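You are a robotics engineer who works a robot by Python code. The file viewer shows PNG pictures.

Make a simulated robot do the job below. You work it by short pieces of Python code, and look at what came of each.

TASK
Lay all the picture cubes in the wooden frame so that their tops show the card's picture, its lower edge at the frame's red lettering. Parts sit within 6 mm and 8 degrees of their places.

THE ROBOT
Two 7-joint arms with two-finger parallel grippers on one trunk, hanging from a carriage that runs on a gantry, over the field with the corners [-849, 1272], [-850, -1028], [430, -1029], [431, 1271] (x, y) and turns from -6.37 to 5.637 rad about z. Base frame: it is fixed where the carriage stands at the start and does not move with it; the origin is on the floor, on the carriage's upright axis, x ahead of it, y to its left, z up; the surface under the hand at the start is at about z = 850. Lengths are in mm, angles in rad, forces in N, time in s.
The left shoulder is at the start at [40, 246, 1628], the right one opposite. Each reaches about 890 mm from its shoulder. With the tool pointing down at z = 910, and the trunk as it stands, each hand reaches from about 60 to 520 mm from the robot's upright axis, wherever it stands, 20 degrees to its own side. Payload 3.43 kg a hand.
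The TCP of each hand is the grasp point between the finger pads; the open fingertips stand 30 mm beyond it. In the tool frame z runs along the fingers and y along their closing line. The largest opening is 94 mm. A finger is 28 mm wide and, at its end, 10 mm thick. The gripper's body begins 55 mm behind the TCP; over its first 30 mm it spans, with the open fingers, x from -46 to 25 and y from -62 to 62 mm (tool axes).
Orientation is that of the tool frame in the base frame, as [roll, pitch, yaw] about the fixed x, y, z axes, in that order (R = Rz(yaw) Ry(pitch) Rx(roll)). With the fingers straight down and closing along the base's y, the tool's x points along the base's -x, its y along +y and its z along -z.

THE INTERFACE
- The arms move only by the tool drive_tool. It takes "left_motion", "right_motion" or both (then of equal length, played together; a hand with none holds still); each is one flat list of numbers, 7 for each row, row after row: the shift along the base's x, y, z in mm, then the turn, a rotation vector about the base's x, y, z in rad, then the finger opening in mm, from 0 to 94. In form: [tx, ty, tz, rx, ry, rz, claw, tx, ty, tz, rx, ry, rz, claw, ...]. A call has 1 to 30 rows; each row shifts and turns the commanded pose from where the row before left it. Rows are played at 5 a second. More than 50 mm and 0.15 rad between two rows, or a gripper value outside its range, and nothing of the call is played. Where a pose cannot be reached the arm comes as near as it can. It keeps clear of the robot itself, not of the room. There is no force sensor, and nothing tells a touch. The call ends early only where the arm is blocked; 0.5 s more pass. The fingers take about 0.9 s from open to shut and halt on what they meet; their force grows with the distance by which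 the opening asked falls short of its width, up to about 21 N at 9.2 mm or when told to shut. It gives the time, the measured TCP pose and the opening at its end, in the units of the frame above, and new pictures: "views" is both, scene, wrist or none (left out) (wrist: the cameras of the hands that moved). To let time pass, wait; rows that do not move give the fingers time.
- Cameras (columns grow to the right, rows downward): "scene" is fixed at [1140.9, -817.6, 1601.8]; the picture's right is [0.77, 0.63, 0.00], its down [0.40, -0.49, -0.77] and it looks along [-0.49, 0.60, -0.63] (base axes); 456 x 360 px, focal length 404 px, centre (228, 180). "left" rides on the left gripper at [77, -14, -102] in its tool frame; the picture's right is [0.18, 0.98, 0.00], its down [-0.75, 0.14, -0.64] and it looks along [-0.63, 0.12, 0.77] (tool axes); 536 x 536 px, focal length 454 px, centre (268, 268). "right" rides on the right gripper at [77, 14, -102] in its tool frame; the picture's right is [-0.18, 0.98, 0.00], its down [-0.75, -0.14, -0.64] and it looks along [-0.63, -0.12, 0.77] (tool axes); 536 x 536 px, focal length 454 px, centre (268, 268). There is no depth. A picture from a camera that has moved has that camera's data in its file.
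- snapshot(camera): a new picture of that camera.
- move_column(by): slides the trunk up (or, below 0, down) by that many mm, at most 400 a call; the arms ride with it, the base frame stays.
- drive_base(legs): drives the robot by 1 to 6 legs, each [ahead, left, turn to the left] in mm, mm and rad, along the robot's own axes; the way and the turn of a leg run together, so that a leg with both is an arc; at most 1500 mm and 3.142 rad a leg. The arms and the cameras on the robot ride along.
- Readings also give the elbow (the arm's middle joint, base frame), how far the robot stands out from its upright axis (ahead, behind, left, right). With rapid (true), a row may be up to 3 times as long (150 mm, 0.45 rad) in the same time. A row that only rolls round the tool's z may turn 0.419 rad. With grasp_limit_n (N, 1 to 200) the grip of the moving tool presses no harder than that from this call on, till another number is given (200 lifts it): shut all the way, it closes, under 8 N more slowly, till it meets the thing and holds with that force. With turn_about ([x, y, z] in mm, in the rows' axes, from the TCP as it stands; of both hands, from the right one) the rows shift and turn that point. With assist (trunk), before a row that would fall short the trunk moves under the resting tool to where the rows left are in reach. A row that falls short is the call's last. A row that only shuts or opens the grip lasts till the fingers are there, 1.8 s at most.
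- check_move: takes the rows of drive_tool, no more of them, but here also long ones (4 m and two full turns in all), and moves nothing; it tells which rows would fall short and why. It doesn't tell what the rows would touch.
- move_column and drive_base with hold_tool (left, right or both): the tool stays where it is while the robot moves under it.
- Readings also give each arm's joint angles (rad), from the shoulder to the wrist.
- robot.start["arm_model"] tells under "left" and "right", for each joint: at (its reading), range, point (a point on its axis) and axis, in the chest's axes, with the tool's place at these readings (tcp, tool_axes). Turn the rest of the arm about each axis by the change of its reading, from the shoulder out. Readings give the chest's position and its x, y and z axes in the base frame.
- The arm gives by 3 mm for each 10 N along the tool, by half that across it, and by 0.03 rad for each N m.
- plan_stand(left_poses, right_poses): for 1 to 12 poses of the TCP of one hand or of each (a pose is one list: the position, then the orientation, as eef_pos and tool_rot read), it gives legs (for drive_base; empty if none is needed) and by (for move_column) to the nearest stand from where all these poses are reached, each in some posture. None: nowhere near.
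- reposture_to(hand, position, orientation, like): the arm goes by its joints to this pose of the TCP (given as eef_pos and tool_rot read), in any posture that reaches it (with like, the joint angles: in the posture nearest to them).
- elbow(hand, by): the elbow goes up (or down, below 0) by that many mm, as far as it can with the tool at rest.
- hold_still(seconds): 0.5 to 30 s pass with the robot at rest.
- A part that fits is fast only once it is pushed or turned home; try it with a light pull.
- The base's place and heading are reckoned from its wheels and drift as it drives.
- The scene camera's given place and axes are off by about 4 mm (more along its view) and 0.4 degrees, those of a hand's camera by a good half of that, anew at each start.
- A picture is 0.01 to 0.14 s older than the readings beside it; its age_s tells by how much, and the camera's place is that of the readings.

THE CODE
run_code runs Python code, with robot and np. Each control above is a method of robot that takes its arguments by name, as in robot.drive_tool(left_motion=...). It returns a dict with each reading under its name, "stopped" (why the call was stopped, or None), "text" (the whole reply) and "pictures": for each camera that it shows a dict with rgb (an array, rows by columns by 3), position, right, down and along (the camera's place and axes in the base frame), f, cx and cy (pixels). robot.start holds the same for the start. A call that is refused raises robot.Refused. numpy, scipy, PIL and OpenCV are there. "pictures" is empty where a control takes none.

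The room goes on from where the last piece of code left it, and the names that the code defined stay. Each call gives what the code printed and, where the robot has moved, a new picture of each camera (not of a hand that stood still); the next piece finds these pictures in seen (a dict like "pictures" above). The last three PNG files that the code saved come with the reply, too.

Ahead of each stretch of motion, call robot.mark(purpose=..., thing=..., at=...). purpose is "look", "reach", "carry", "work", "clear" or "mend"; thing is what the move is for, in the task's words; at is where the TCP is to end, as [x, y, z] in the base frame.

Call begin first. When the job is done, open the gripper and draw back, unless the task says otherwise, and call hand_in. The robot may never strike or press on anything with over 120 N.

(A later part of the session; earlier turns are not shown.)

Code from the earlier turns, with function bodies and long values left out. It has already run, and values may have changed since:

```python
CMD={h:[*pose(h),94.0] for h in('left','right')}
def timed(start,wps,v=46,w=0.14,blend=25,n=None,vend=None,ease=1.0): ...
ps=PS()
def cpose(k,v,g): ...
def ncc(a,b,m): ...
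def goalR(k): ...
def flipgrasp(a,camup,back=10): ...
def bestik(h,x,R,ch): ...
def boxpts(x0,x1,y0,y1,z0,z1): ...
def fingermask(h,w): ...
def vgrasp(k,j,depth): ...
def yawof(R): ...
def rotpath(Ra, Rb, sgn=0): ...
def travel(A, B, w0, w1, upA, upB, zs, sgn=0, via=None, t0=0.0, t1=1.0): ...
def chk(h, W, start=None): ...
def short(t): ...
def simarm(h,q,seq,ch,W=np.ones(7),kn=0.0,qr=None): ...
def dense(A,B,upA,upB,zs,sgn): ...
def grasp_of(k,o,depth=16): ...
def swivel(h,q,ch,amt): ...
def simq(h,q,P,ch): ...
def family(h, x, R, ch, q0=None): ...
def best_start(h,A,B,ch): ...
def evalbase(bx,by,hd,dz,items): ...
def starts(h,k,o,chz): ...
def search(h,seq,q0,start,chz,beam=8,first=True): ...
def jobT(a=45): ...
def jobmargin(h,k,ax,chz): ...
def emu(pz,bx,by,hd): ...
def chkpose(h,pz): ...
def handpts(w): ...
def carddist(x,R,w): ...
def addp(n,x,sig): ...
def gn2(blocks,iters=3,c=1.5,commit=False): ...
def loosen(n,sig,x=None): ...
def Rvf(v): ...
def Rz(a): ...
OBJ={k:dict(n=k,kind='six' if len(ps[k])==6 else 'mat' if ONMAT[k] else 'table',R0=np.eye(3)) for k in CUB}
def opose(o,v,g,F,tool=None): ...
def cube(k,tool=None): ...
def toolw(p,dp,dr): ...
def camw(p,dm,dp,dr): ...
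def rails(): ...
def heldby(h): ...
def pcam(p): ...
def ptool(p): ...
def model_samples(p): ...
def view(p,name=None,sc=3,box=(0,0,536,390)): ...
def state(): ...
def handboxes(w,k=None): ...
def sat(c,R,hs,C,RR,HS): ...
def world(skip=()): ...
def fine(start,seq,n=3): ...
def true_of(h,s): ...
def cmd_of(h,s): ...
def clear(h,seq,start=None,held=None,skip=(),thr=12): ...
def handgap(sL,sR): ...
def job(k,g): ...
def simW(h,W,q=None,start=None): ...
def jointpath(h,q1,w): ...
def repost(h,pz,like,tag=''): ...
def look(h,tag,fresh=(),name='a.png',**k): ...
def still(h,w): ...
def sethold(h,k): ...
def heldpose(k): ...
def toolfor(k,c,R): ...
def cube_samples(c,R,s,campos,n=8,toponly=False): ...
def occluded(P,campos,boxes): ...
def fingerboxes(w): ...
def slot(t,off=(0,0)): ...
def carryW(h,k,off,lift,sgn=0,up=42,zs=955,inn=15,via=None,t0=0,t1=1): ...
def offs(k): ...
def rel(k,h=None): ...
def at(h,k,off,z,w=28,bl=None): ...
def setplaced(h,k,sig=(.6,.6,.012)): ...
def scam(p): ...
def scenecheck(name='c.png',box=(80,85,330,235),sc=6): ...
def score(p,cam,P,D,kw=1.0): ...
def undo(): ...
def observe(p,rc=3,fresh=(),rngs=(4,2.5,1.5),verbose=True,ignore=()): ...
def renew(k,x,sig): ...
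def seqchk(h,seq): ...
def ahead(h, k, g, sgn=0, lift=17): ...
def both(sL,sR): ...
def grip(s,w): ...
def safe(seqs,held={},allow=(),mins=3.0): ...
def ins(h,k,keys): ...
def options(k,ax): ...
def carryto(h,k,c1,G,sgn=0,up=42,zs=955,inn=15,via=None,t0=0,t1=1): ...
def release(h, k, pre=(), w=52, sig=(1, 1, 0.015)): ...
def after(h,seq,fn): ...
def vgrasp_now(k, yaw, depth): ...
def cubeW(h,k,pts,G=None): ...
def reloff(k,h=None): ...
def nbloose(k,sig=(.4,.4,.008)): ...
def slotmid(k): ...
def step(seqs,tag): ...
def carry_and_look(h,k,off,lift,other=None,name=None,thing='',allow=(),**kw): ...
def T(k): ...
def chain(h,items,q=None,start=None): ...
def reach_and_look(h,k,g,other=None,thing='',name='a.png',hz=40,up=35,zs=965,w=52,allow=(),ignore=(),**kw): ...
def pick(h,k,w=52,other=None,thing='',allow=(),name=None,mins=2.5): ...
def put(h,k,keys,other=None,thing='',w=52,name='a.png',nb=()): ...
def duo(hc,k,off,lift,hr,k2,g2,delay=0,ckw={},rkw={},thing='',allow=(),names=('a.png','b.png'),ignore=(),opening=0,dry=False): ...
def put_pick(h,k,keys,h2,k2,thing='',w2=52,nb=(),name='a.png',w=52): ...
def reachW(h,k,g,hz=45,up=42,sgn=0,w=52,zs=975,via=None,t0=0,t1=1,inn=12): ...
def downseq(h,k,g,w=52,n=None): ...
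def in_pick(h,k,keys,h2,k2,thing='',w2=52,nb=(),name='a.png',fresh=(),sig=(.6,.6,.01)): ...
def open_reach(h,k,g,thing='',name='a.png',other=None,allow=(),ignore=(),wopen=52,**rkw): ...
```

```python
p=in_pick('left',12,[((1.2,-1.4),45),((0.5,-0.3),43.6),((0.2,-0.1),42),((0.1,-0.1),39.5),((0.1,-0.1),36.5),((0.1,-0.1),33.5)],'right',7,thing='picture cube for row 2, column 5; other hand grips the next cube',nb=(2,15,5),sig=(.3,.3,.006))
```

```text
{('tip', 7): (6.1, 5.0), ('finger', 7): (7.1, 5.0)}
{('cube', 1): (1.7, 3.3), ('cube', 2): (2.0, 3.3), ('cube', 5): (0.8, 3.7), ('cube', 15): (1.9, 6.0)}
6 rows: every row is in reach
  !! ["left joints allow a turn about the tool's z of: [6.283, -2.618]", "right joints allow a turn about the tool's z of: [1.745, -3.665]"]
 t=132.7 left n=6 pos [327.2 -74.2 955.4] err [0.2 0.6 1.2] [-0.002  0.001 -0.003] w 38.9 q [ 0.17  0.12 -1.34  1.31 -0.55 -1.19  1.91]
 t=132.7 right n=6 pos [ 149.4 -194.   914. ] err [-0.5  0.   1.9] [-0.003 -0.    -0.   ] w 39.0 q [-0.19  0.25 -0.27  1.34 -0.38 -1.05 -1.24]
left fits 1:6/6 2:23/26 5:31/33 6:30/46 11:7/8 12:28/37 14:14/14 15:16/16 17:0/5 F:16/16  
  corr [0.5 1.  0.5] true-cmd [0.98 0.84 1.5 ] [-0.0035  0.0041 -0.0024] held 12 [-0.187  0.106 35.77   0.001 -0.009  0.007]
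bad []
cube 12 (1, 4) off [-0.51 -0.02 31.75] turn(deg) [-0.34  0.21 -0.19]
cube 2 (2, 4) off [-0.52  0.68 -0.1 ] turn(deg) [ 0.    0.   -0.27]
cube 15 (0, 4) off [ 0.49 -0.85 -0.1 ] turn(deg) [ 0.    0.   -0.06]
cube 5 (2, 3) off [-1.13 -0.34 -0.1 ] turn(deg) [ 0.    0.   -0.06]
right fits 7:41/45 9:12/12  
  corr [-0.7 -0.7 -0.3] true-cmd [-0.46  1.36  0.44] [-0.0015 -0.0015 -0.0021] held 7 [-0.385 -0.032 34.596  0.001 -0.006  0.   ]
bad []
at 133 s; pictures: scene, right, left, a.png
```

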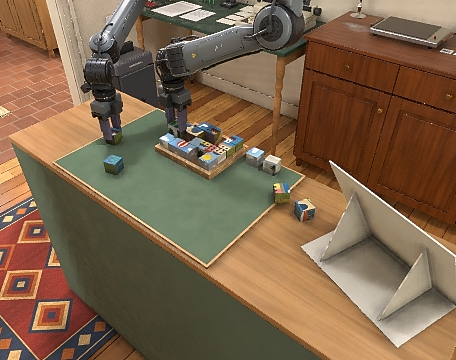

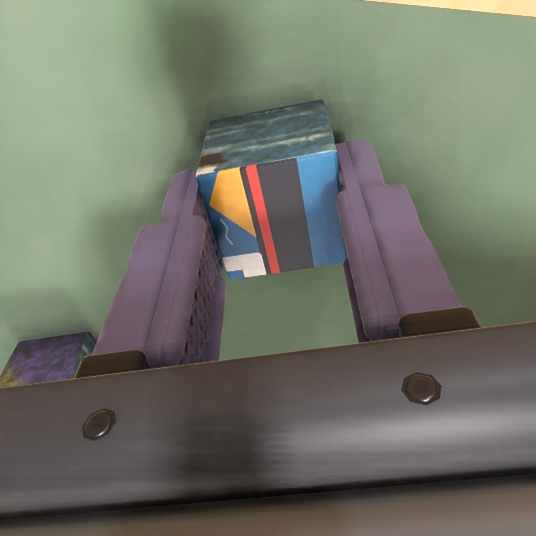

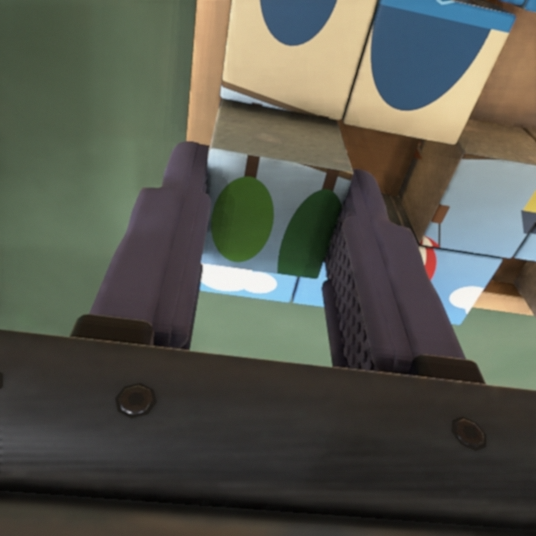

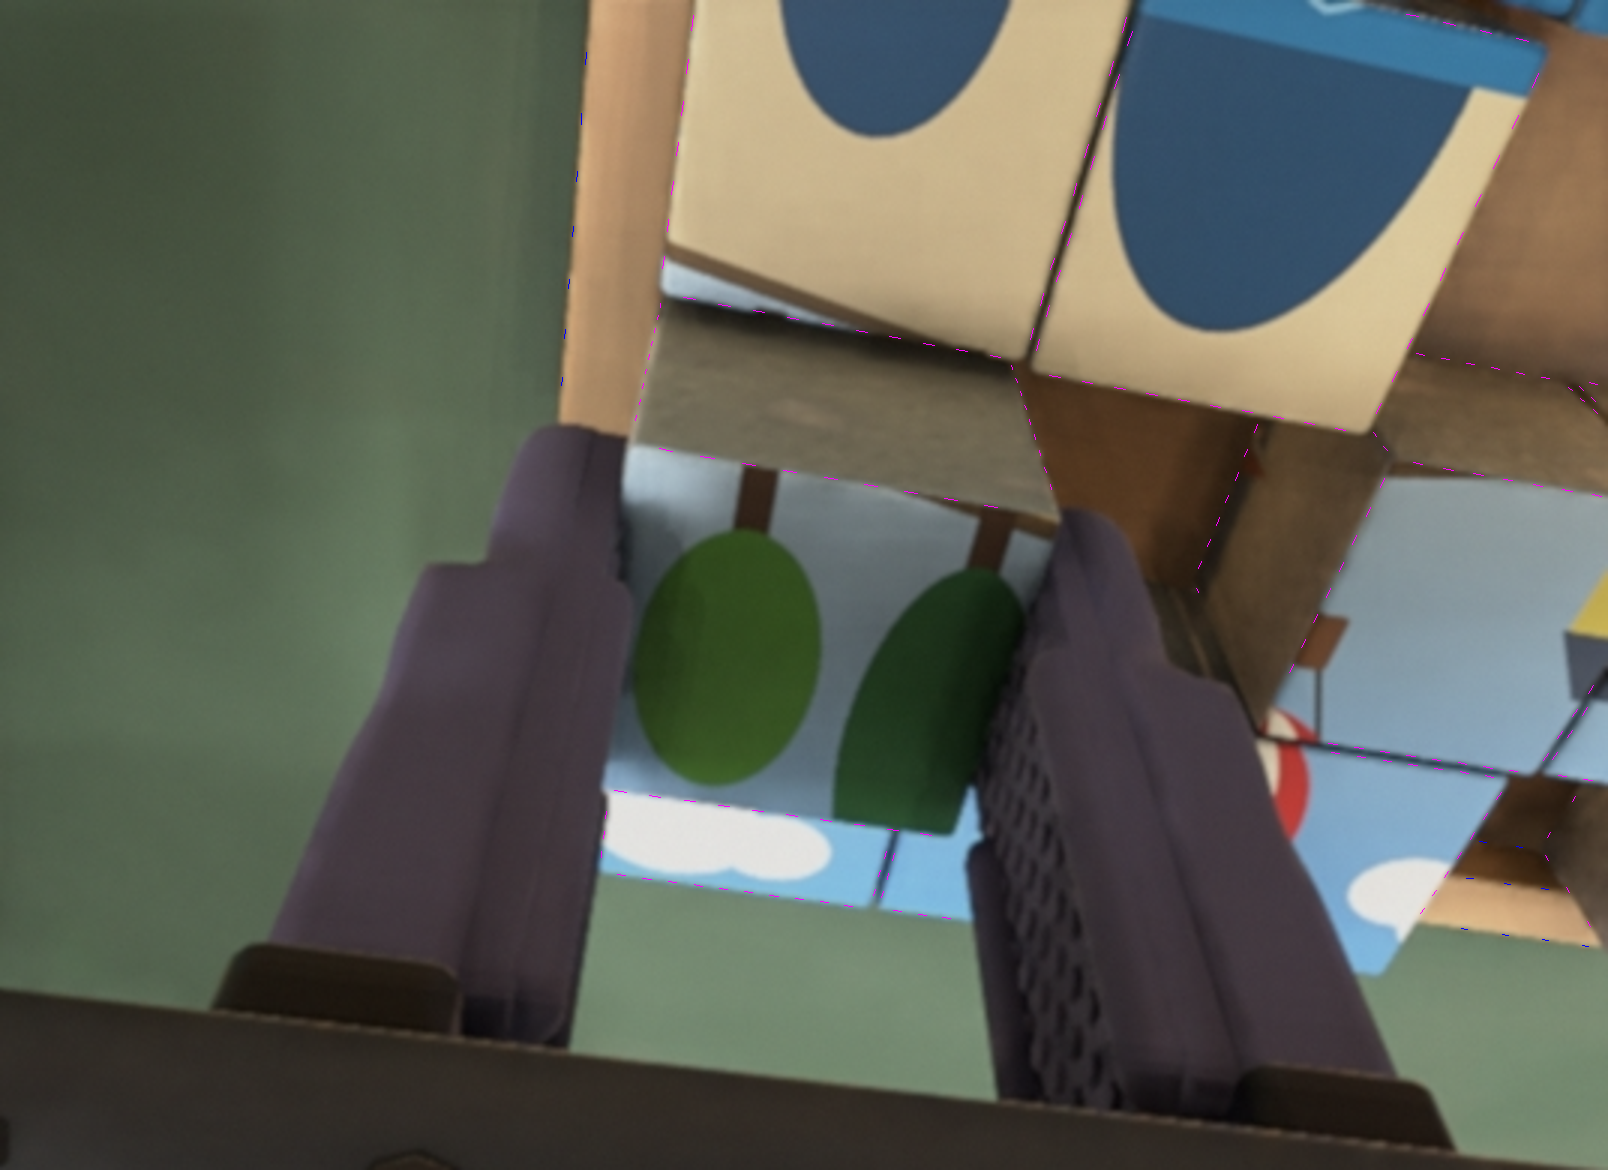

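```python
p=put('left',12,[((0.1,-0.3),26),((0.7,-0.5),17),((0.7,-0.6),9),((0.3,-0.7),3),((-0.3,-0.8),0.4),((-0.4,-0.8),0.2)],thing='picture cube for row 2, column 5',nb=(2,15,5,1,6))
```

```text
{}
every row is in reach
  !! ["left joints allow a turn about the tool's z of: [6.283, -2.443]"]
 t=134.6 left n=7 pos [328.7 -73.7 924.4] err [1.7 2.1 1.8] [-0.003  0.001 -0.006] w 52.0 q [ 0.2   0.08 -1.39  1.17 -0.48 -1.09  1.87]
left fits 1:12/12 2:25/28 5:27/31 6:12/18 12:36/41 14:7/7 15:29/30 F:10/17  
  corr [ 0.6 -0.5 -0.4] true-cmd [1.79 0.98 1.72] [-0.003  -0.0001 -0.004 ]
bad []
cube 12 (1, 4) off [ 0.7  -0.4  -0.09] turn(deg) [0.   0.   0.07]
cube 2 (2, 4) off [-0.57  0.44 -0.09] turn(deg) [ 0.    0.   -0.24]
cube 15 (0, 4) off [ 0.45 -1.   -0.09] turn(deg) [ 0.    0.   -0.16]
cube 5 (2, 3) off [-1.26 -0.23 -0.09] turn(deg) [ 0.    0.   -0.42]
cube 1 (0, 3) off [ 0.07 -0.8  -0.09] turn(deg) [0.   0.   0.05]
cube 6 (1, 2) off [ 1.62 -1.   -0.09] turn(deg) [0.   0.   0.19]
at 135 s; pictures: scene, left, a.png
```

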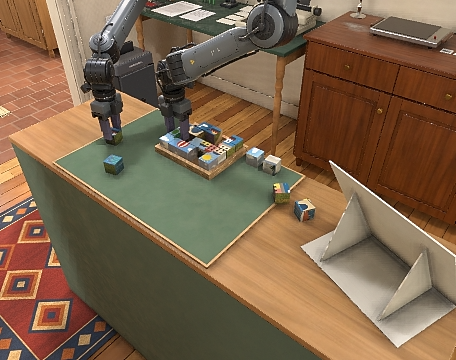

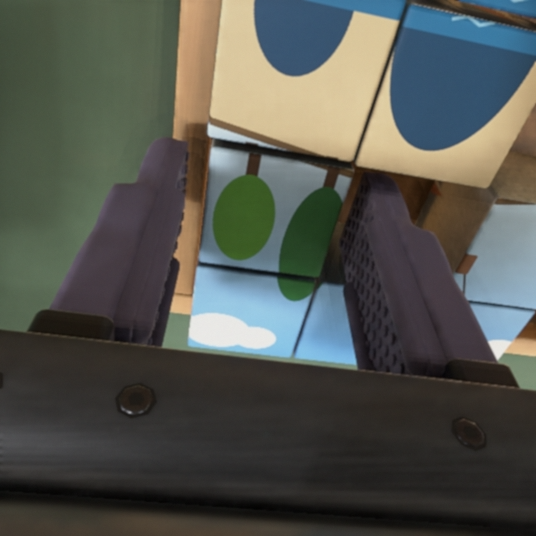

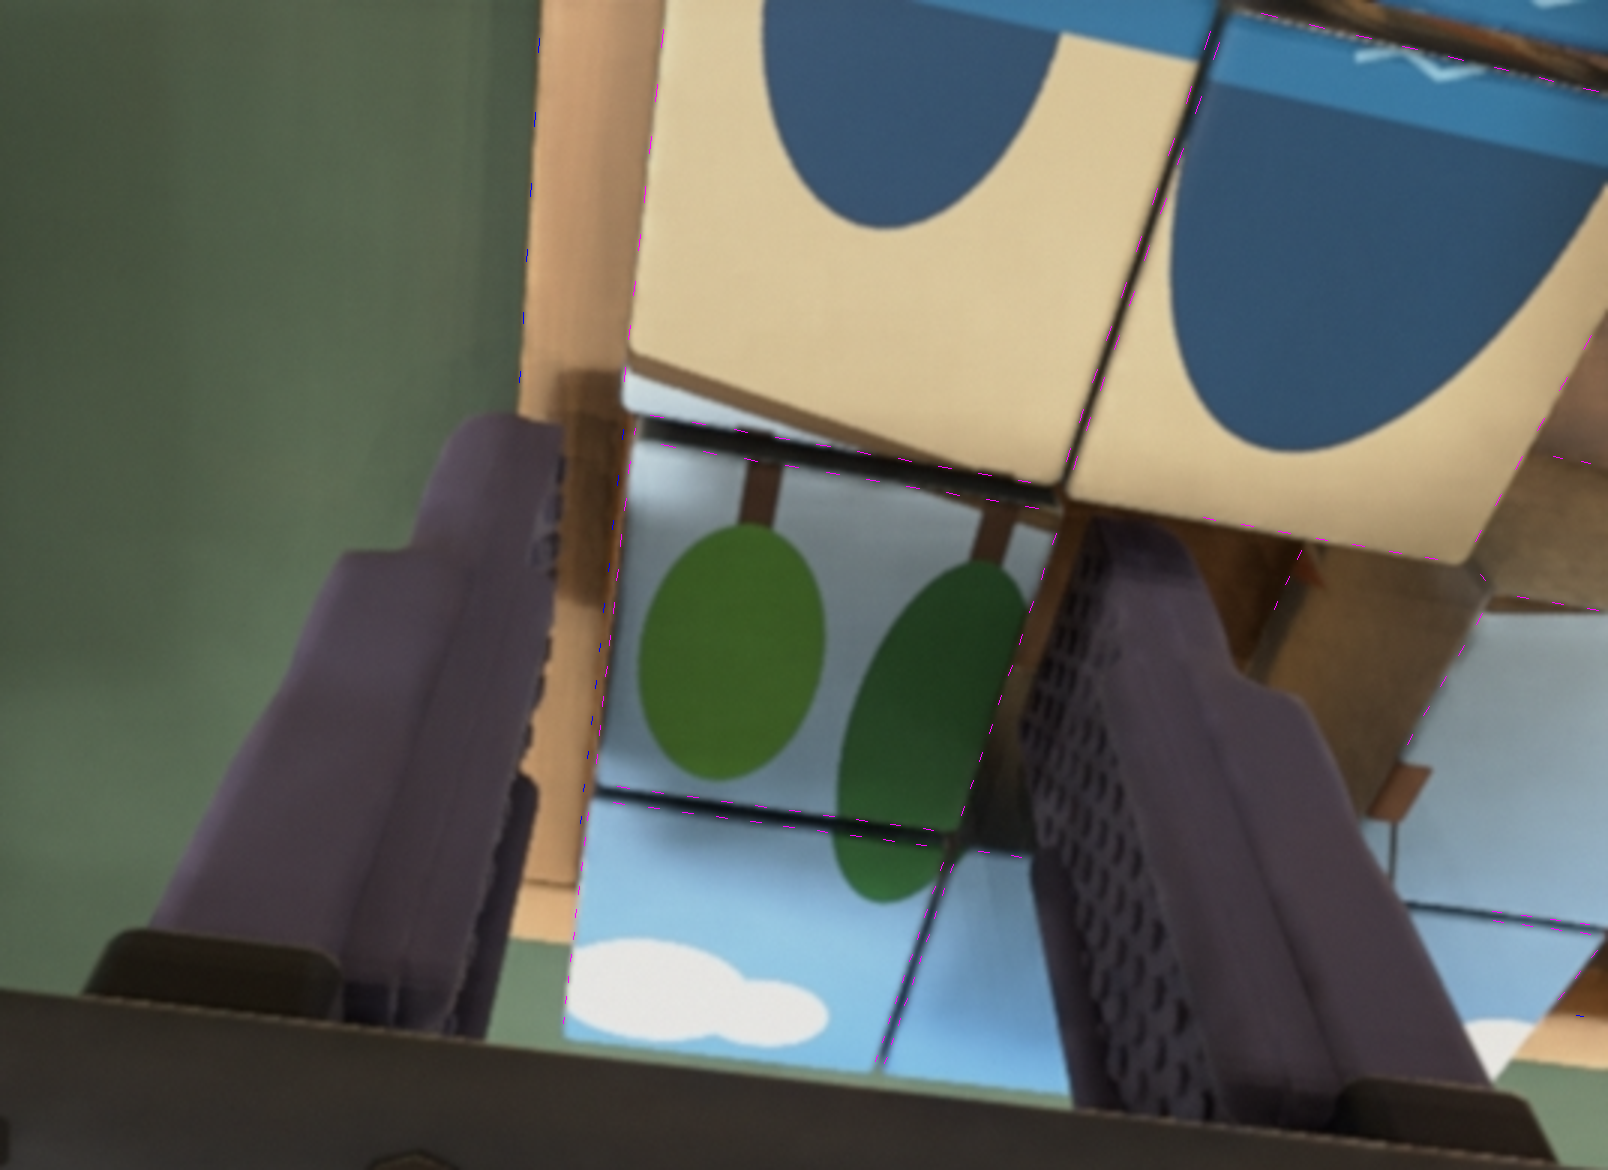

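```python
for it in ([(20,3,0,-1),(16,2,0,0)],[(20,3,0,-1),(16,1,0,0)],[(20,2,0,-1),(16,2,0,0)],[(20,2,0,-1),(16,1,0,0)],[(20,1,-1,-1),(16,1,0,0)]):
    chain('left',it); print()
for j in range(4):
    g=vgrasp(20,j,8); s=timed(CMD['left'],reachW('left',20,g,hz=40,up=35,zs=972)); s2=after('left',s,lambda:timed(CMD['left'],ahead('left',20,g,sgn=-1,lift=46)[:-1]))
    print(j,np.degrees(yawof(job(20,g)[0][1])).round(),len(s),len(s2),seqchk('left',s2),{k:v for k,v in clear('left',s2,thr=40).items() if k[1]=='card'})
for k in (16,18,19,20,9): c,R=cube(k); print(k,c.round(1),OBJ[k]['kind'],R.round(2).tolist())
```

```text
20 3 -33 180 13 22 m 0.48 1 0.58 6 el 242 313 [ 0.32  0.29 -1.69  1.4  -0.56 -1.    0.65]
16 2 -178 -90 6 15 m 0.64 2 0.62 2 el 317 340 [ 0.08  0.37 -1.16  1.41 -0.46 -1.05  1.63]

20 3 -33 180 13 22 m 0.48 1 0.58 6 el 242 313 [ 0.32  0.29 -1.69  1.4  -0.56 -1.    0.65]
16 1 92 180 13 15 m 0.05 2 0.04 2 el 317 333 [ 0.49  0.35 -1.71  1.37 -0.68 -0.84  0.74]

20 2 -123 90 13 22 m 0.48 1 0.54 2 el 242 276 [ 0.56  0.17 -2.03  1.38 -0.68 -0.85 -0.48]
16 2 -178 -90 14 15 m 0.55 2 0.66 3 el 280 331 [-0.03  0.33 -1.02  1.42 -0.33 -1.1   1.39]

20 2 -123 90 13 22 m 0.48 1 0.54 2 el 242 276 [ 0.56  0.17 -2.03  1.38 -0.68 -0.85 -0.48]
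16 1 92 180 6 15 m 0.23 2 0.22 2 el 280 342 [ 0.36  0.38 -1.52  1.38 -0.65 -0.92  0.54]

20 1 147 0 18 22 m 0.43 2 0.12 2 el 242 204 [ 0.79 -0.06 -2.44  1.38 -0.66 -0.63 -1.59]
16 1 92 180 14 15 m 0.14 2 0.32 2 el 207 344 [ 0.28  0.38 -1.42  1.39 -0.61 -0.96  0.42]

0 57.0 20 42 every row is in reach {('body', 'card'): (19.3, 22.0), ('finger', 'card'): (32.6, 21.0), ('wrist', 'card'): (29.8, 21.0)}
1 147.0 18 40 every row is in reach {('cam', 'card'): (-22.8, 19.7), ('wrist', 'card'): (29.8, 19.0)}
2 -123.0 13 35 every row is in reach {('body', 'card'): (19.3, 15.0), ('finger', 'card'): (32.6, 14.0), ('wrist', 'card'): (29.8, 14.0)}
3 -33.0 13 35 every row is in reach {('motor', 'card'): (30.0, 15.0), ('wrist', 'card'): (29.8, 14.0)}
16 [575.1   6.1 877.8] mat [[1.0, -0.03, 0.0], [0.03, 1.0, 0.0], [0.0, 0.0, 1.0]]
18 [637.3   6.7 877.8] mat [[1.0, -0.09, 0.0], [0.09, 1.0, 0.0], [0.0, 0.0, 1.0]]
19 [729.2 -82.7 877.8] six [[0.72, -0.69, -0.0], [0.69, 0.72, 0.0], [-0.0, -0.01, 1.0]]
20 [808.3 -92.  869.9] table [[0.54, -0.84, 0.0], [0.84, 0.54, 0.0], [0.0, 0.0, 1.0]]
9 [ 273.8 -289.9  877.8] mat [[0.96, -0.28, 0.0], [0.28, 0.96, 0.0], [0.0, 0.0, 1.0]]
at 135 s; pictures: scene
```

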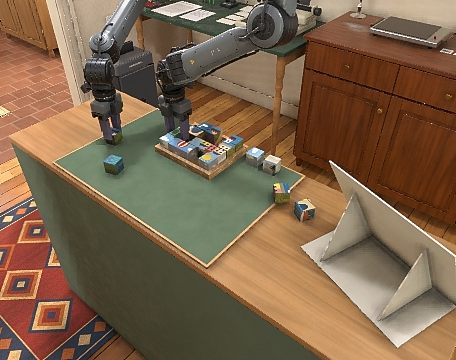

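```python
print(slotmid(7))
r=duo('right',7,(-0.4,-1.0),46,'left',20,vgrasp(20,3,8.5),delay=1,ckw=dict(inn=10,zs=962),rkw=dict(zs=975,hz=36),thing='picture cube for row 4, column 2; other hand goes to the next cube')
```

```text
[(-2.68, 1.66), (None, None)]
right 13 {'cube-mat': (-0.1, 1.0), 'cube-table': (7.8, 1.0), 'cube-4': (6.3, 13.0), 'cube-10': (6.3, 13.0), 'cube-13': (6.3, 13.0)}
left 14 {'tip-2': (8.0, 0.3), 'tip-12': (5.9, 0.3), 'tip-15': (7.4, 0.3), 'tip-1': (7.2, 0.3), 'tip-5': (6.9, 0.7)}
hands (93, 'body', 'wrist', 0.5)
14 rows: every row is in reach
  !! ["left joints allow a turn about the tool's z of: [5.934, -2.443]", "right joints allow a turn about the tool's z of: [1.571, -4.712]"]
 t=137.9 right n=14 pos [449.7   6.  968.1] err [-1.7  0.6 -0.2] [ 0.002 -0.002  0.004] w 39.0 q [-0.15  0.13 -1.35  1.45  0.39 -1.27 -0.64]
 t=137.9 left n=14 pos [808.4 -91.  948.6] err [1.9 2.  2.9] [ 0.004  0.006 -0.004] w 52.0 q [-0.27  1.05 -0.78  1.57 -0.49 -0.49  2.47]
right fits 4:24/24 6:44/49 7:43/46 8:11/13 10:10/10 11:53/60 13:5/5 16:19/19 17:27/28 F:8/8  
  corr [ 0.4 -1.5 -0.6] true-cmd [-0.54  0.86 -0.4 ] [ 0.0024 -0.003   0.0044] held 7 [-0.54  -0.083 34.815 -0.003 -0.003 -0.001]
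bad []
cube 7 (3, 1) off [-0.28 -1.43 44.93] turn(deg) [0.48 0.05 0.43] [(-2.65, 1.66), (None, None)]
left fits 20:61/70  
  corr [ 1.1 -0.1 -0.5] true-cmd [1.32 1.35 3.28] [ 0.0007  0.0054 -0.0033]
bad [] moved [-0.2  0.1  0.1]
at 138 s; pictures: scene, right, left, a.png, b.png
```

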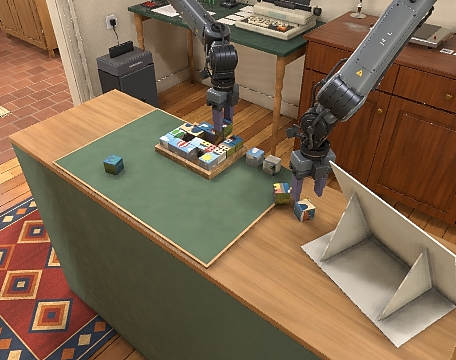

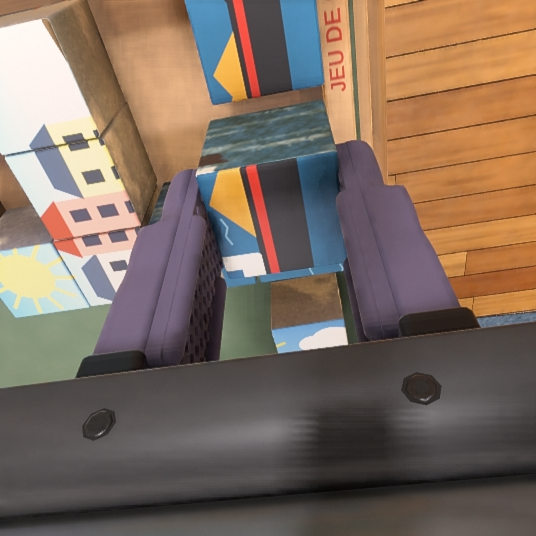

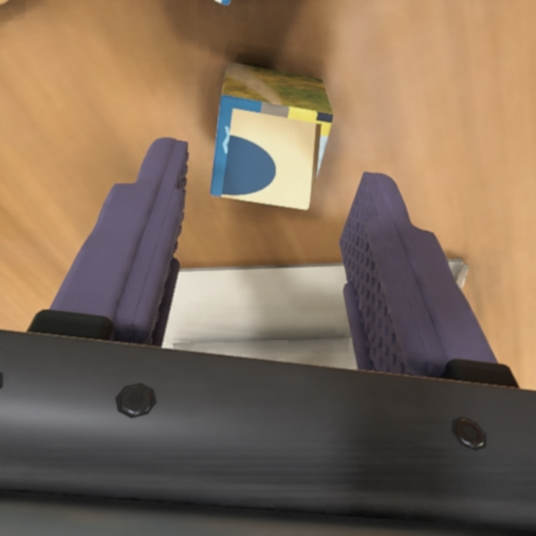

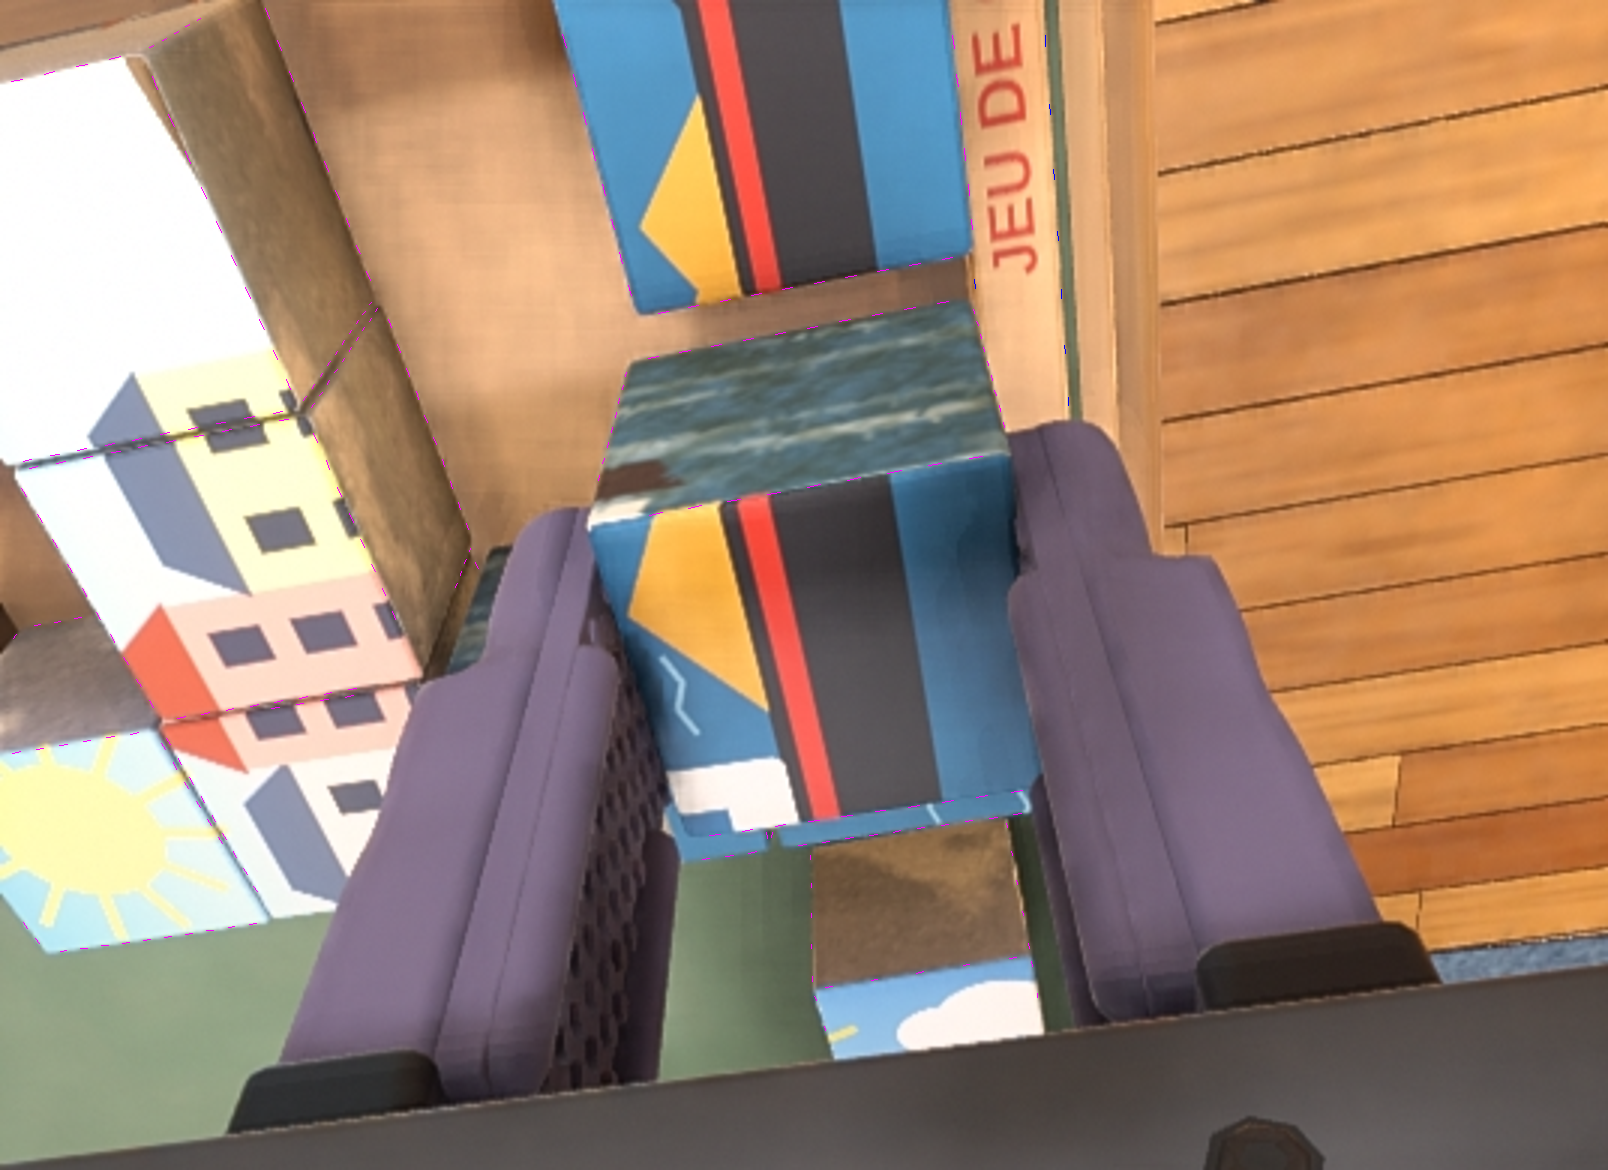

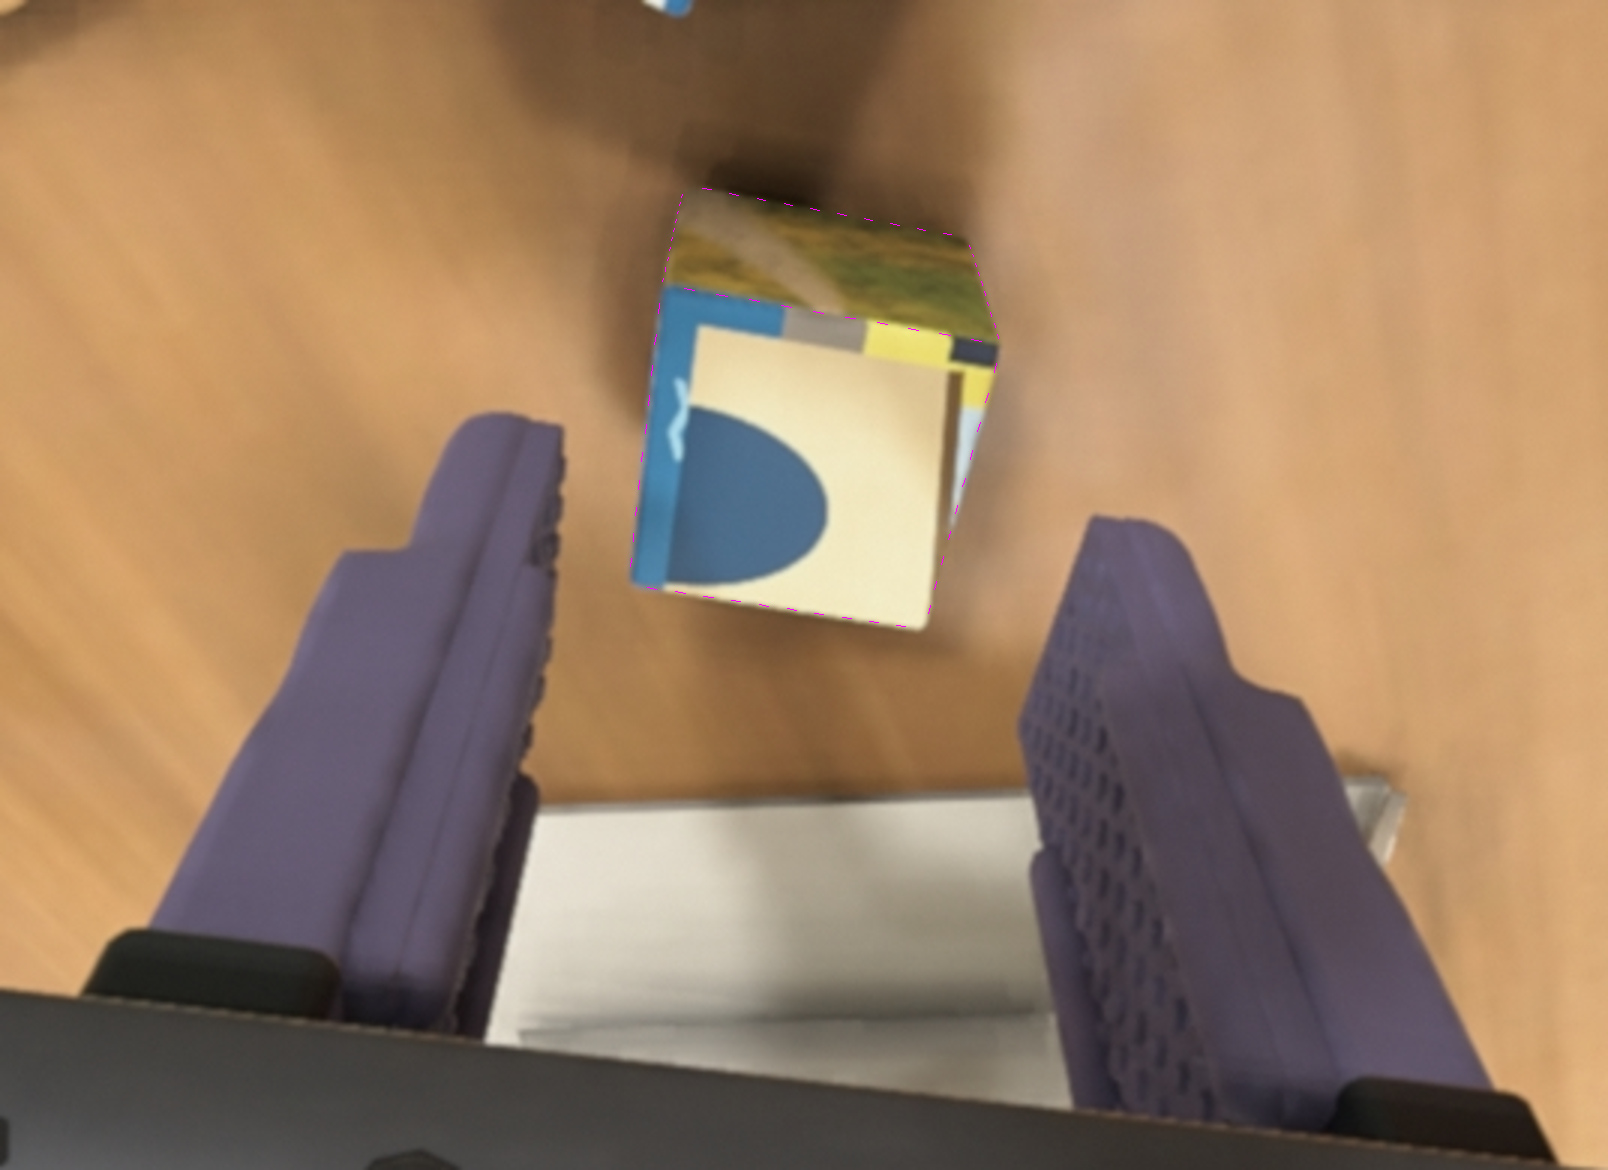

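```python
p=in_pick('right',7,[((-0.4,-1.2),42.5),((-0.5,-1.1),38.5),((-0.5,-1.1),32),((-0.5,-1.2),21),((-0.5,-1.2),10),((-0.4,-0.4),3),((-0.3,0.7),0.3)],'left',20,thing='picture cube for row 4, column 2; other hand grips the next cube',nb=(4,10,13),sig=(.4,.4,.008))
```

```text
{('tip', 20): (6.1, 6.0)}
{('cube', 4): (2.3, 2.0), ('cube', 10): (2.1, 7.0), ('cube', 13): (2.2, 7.0), ('cube', 'rail3'): (0.7, 7.0), ('cube', 'floor'): (0.4, 7.0)}
7 rows: every row is in reach
  !! ["left joints allow a turn about the tool's z of: [6.109, -2.618]", "right joints allow a turn about the tool's z of: [1.222, -4.363]"]
 t=139.7 right n=7 pos [450.4   7.9 925.2] err [-1.   0.1  1.5] [-0.003  0.002  0.004] w 39.0 q [-0.17  0.07 -1.3   1.26  0.36 -1.13 -0.65]
 t=139.7 left n=7 pos [809.5 -93.1 910.2] err [2.7 0.2 2. ] [-0.001  0.004  0.001] w 38.7 q [-0.23  0.94 -0.8   1.4  -0.45 -0.46  2.38]
right fits 4:28/28 5:8/8 6:28/35 7:21/21 8:10/10 10:26/29 11:32/38 13:9/9 F:5/5  
  corr [ 0.5 -1.1  0.8] true-cmd [-0.83  1.32  1.31] [-0.0002 -0.0028  0.0054] held 7 [-0.538 -0.142 34.666 -0.005 -0.016 -0.003]
bad []
cube 7 (3, 1) off [-0.6   1.    2.16] turn(deg) [-0.05 -0.69  0.2 ]
cube 4 (3, 2) off [-1.66 -0.2  -0.1 ] turn(deg) [0.   0.   0.08]
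cube 10 (3, 0) off [ 0.99  0.61 -0.1 ] turn(deg) [0.   0.   0.23]
cube 13 (2, 0) off [ 0.8   0.28 -0.1 ] turn(deg) [0.   0.   0.21]
left fits 20:44/50  
  corr [ 0. -0.  0.] true-cmd [ 2.76 -0.1   2.93] [0.0005 0.0026 0.0008] held 20 [ 0.566 -0.063 39.734 -0.001 -0.004  0.006]
bad []
at 140 s; pictures: scene, right, left, a.png
```

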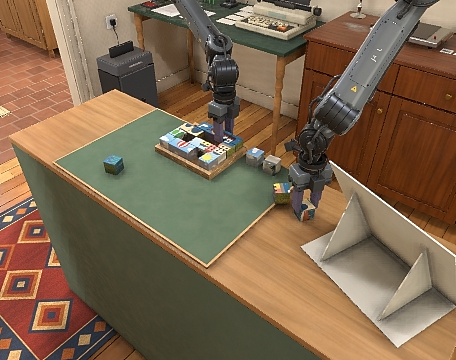

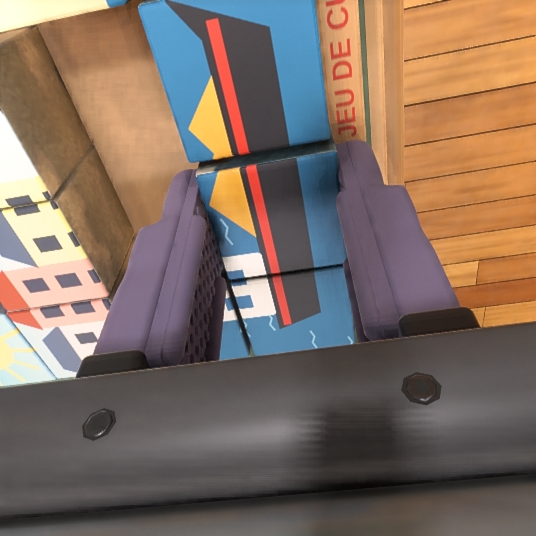

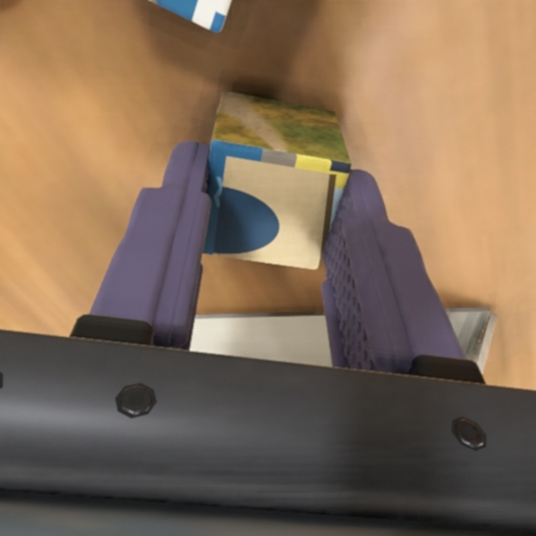

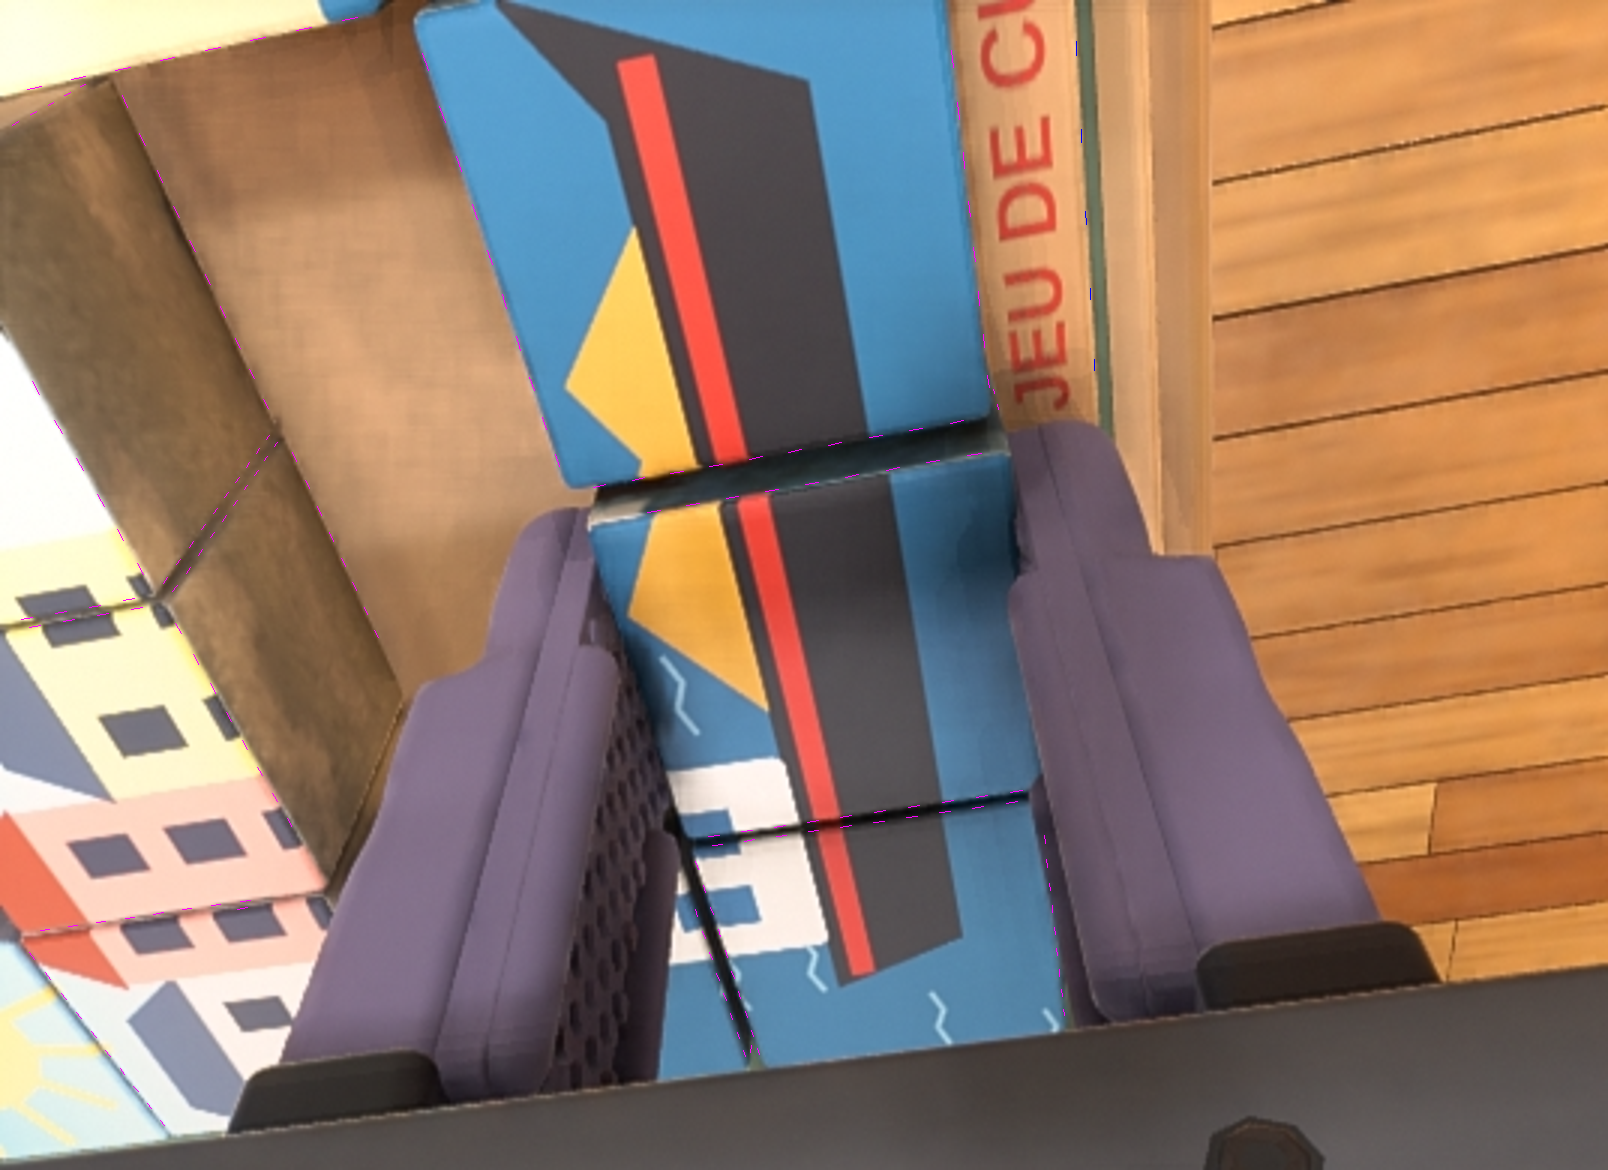

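```python
pre=ins('right',7,[((-0.3,0.9),0.2)]); robot.mark(purpose='carry',thing='picture cube for row 4, column 2',at=[float(v) for v in pre[-1][0]])
step({'right':release('right',7,pre)},'put7'); p=look('right','put7',fresh=(7,),name=None); print(rel(7),slotmid(20))
r=duo('left',20,(3.5,-0.6),46,'right',9,vgrasp(9,0,8),delay=0,ckw=dict(inn=10,zs=965,sgn=-1,up=48,t0=0.1),rkw=dict(zs=972,hz=36),thing='picture cube for row 3, column 3; other hand goes to the next cube',dry=True)
s=timed(CMD['left'],carryW('left',20,np.array([3.5,-.6]),46,inn=10,zs=965,sgn=-1,up=48,t0=0.1),vend=10); print({k:v for k,v in clear('left',s,held=heldpose(20),thr=40).items() if k[1] in('card',19)})
```

```text
!! ["right joints allow a turn about the tool's z of: [1.222, -4.189]"]
 t=140.6 right n=2 pos [451.9   7.3 922.1] err [-0.2 -0.4  0.4] [ 0.    -0.     0.002] w 51.8 q [-0.17  0.06 -1.3   1.24  0.36 -1.13 -0.65]
right fits 4:28/28 5:8/8 6:29/35 7:39/42 8:5/5 10:30/30 11:25/30 13:12/13 F:5/5  
  corr [-0.3 -0.4  0.1] true-cmd [-0.61  0.61  0.35] [ 0.0033 -0.0019  0.0023]
cube 7 (3, 1) off [-1.21  0.62 -0.09] turn(deg) [ 0.    0.   -0.17] [(-2.12, None), (-2.03, 0.8)]
left 22 {'cube-table': (8.8, 0.3), 'cube-3': (6.3, 22.0), 'cube-4': (6.3, 22.0), 'cube-5': (6.3, 22.0), 'cube-6': (6.3, 22.0), 'cube-7': (6.3, 22.0), 'cube-11': (6.3, 22.0)}
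right 11 {'tip-4': (7.5, 0.7), 'tip-7': (5.6, 1.0), 'tip-10': (8.1, 0.3), 'tip-13': (8.3, 0.3)}
hands (121, 'wrist', 'wrist', 19.5)
22 rows: every row is in reach
{('tip', 19): (29.1, 1.3), ('finger', 19): (32.1, 0.3), ('motor', 'card'): (29.9, 1.0), ('wrist', 'card'): (27.6, 0.3), ('cube', 19): (12.3, 2.0)}
at 141 s; pictures: scene, right
```

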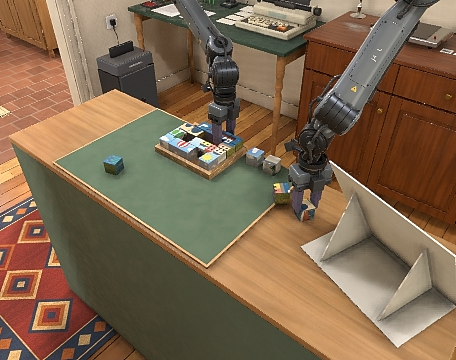

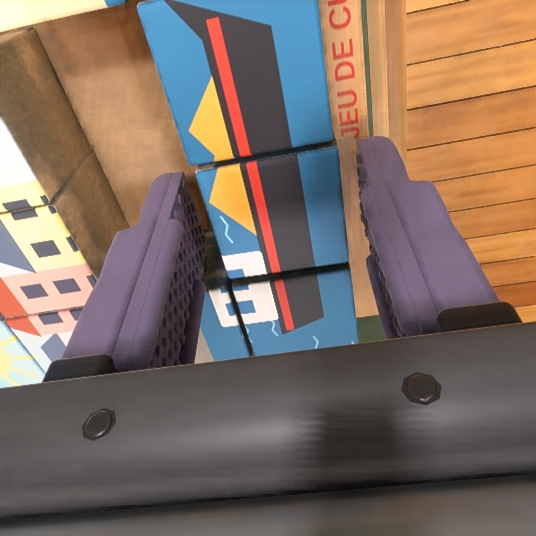

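```python
r=duo('left',20,(1.0,-0.6),46,'right',9,vgrasp(9,0,8),delay=0,ckw=dict(inn=10,zs=965,sgn=-1,up=48,t0=0.1),rkw=dict(zs=972,hz=36),thing='picture cube for row 3, column 3; other hand goes to the next cube')
```

```text
left 22 {'cube-table': (8.8, 0.3), 'cube-3': (6.3, 22.0), 'cube-4': (6.3, 22.0), 'cube-5': (6.3, 22.0), 'cube-6': (6.3, 22.0), 'cube-7': (6.3, 22.0), 'cube-11': (6.3, 22.0)}
right 11 {'tip-4': (7.5, 0.7), 'tip-7': (5.6, 1.0), 'tip-10': (8.1, 0.3), 'tip-13': (8.3, 0.3)}
hands (120, 'wrist', 'wrist', 19.5)
22 rows: every row is in reach
  !! ["left joints allow a turn about the tool's z of: [4.887, -4.712]", "right joints allow a turn about the tool's z of: [1.571, -4.014]"]
 t=145.4 left n=22 pos [409.2 -33.2 972.3] err [1.1 0.5 1.4] [ 0.001 -0.001  0.003] w 38.7 q [ 0.31  0.34 -1.6   1.58 -0.77 -1.13  0.8 ]
 t=145.4 right n=22 pos [ 273.7 -290.2  956.5] err [-0.8  0.2  1. ] [0.001 0.002 0.004] w 51.8 q [ 0.07  0.07 -0.46  1.21 -0.27 -1.23 -1.19]
left fits 1:9/9 2:23/30 3:7/7 4:23/23 5:10/12 6:22/24 7:14/14 11:39/44 12:21/24 14:37/38 20:46/50 F:15/17  
  corr [ 0.2  0.3 -0.8] true-cmd [0.74 1.48 1.36] [ 0.0008 -0.0015  0.0028] held 20 [ 0.566 -0.111 39.752  0.001 -0.004  0.006]
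bad []
cube 20 (2, 2) off [-0.86  1.05 44.4 ] turn(deg) [ 0.13 -0.27  0.08] [(-2.13, None), (-2.03, 0.81)]
right fits 9:66/70 M:7/7  
  corr [ 1.  -1.1  0. ] true-cmd [-1.23  2.04  0.41] [0.0014 0.0019 0.0016]
bad [] moved [0.  0.1 0. ]
at 145 s; pictures: scene, right, left, a.png, b.png
```

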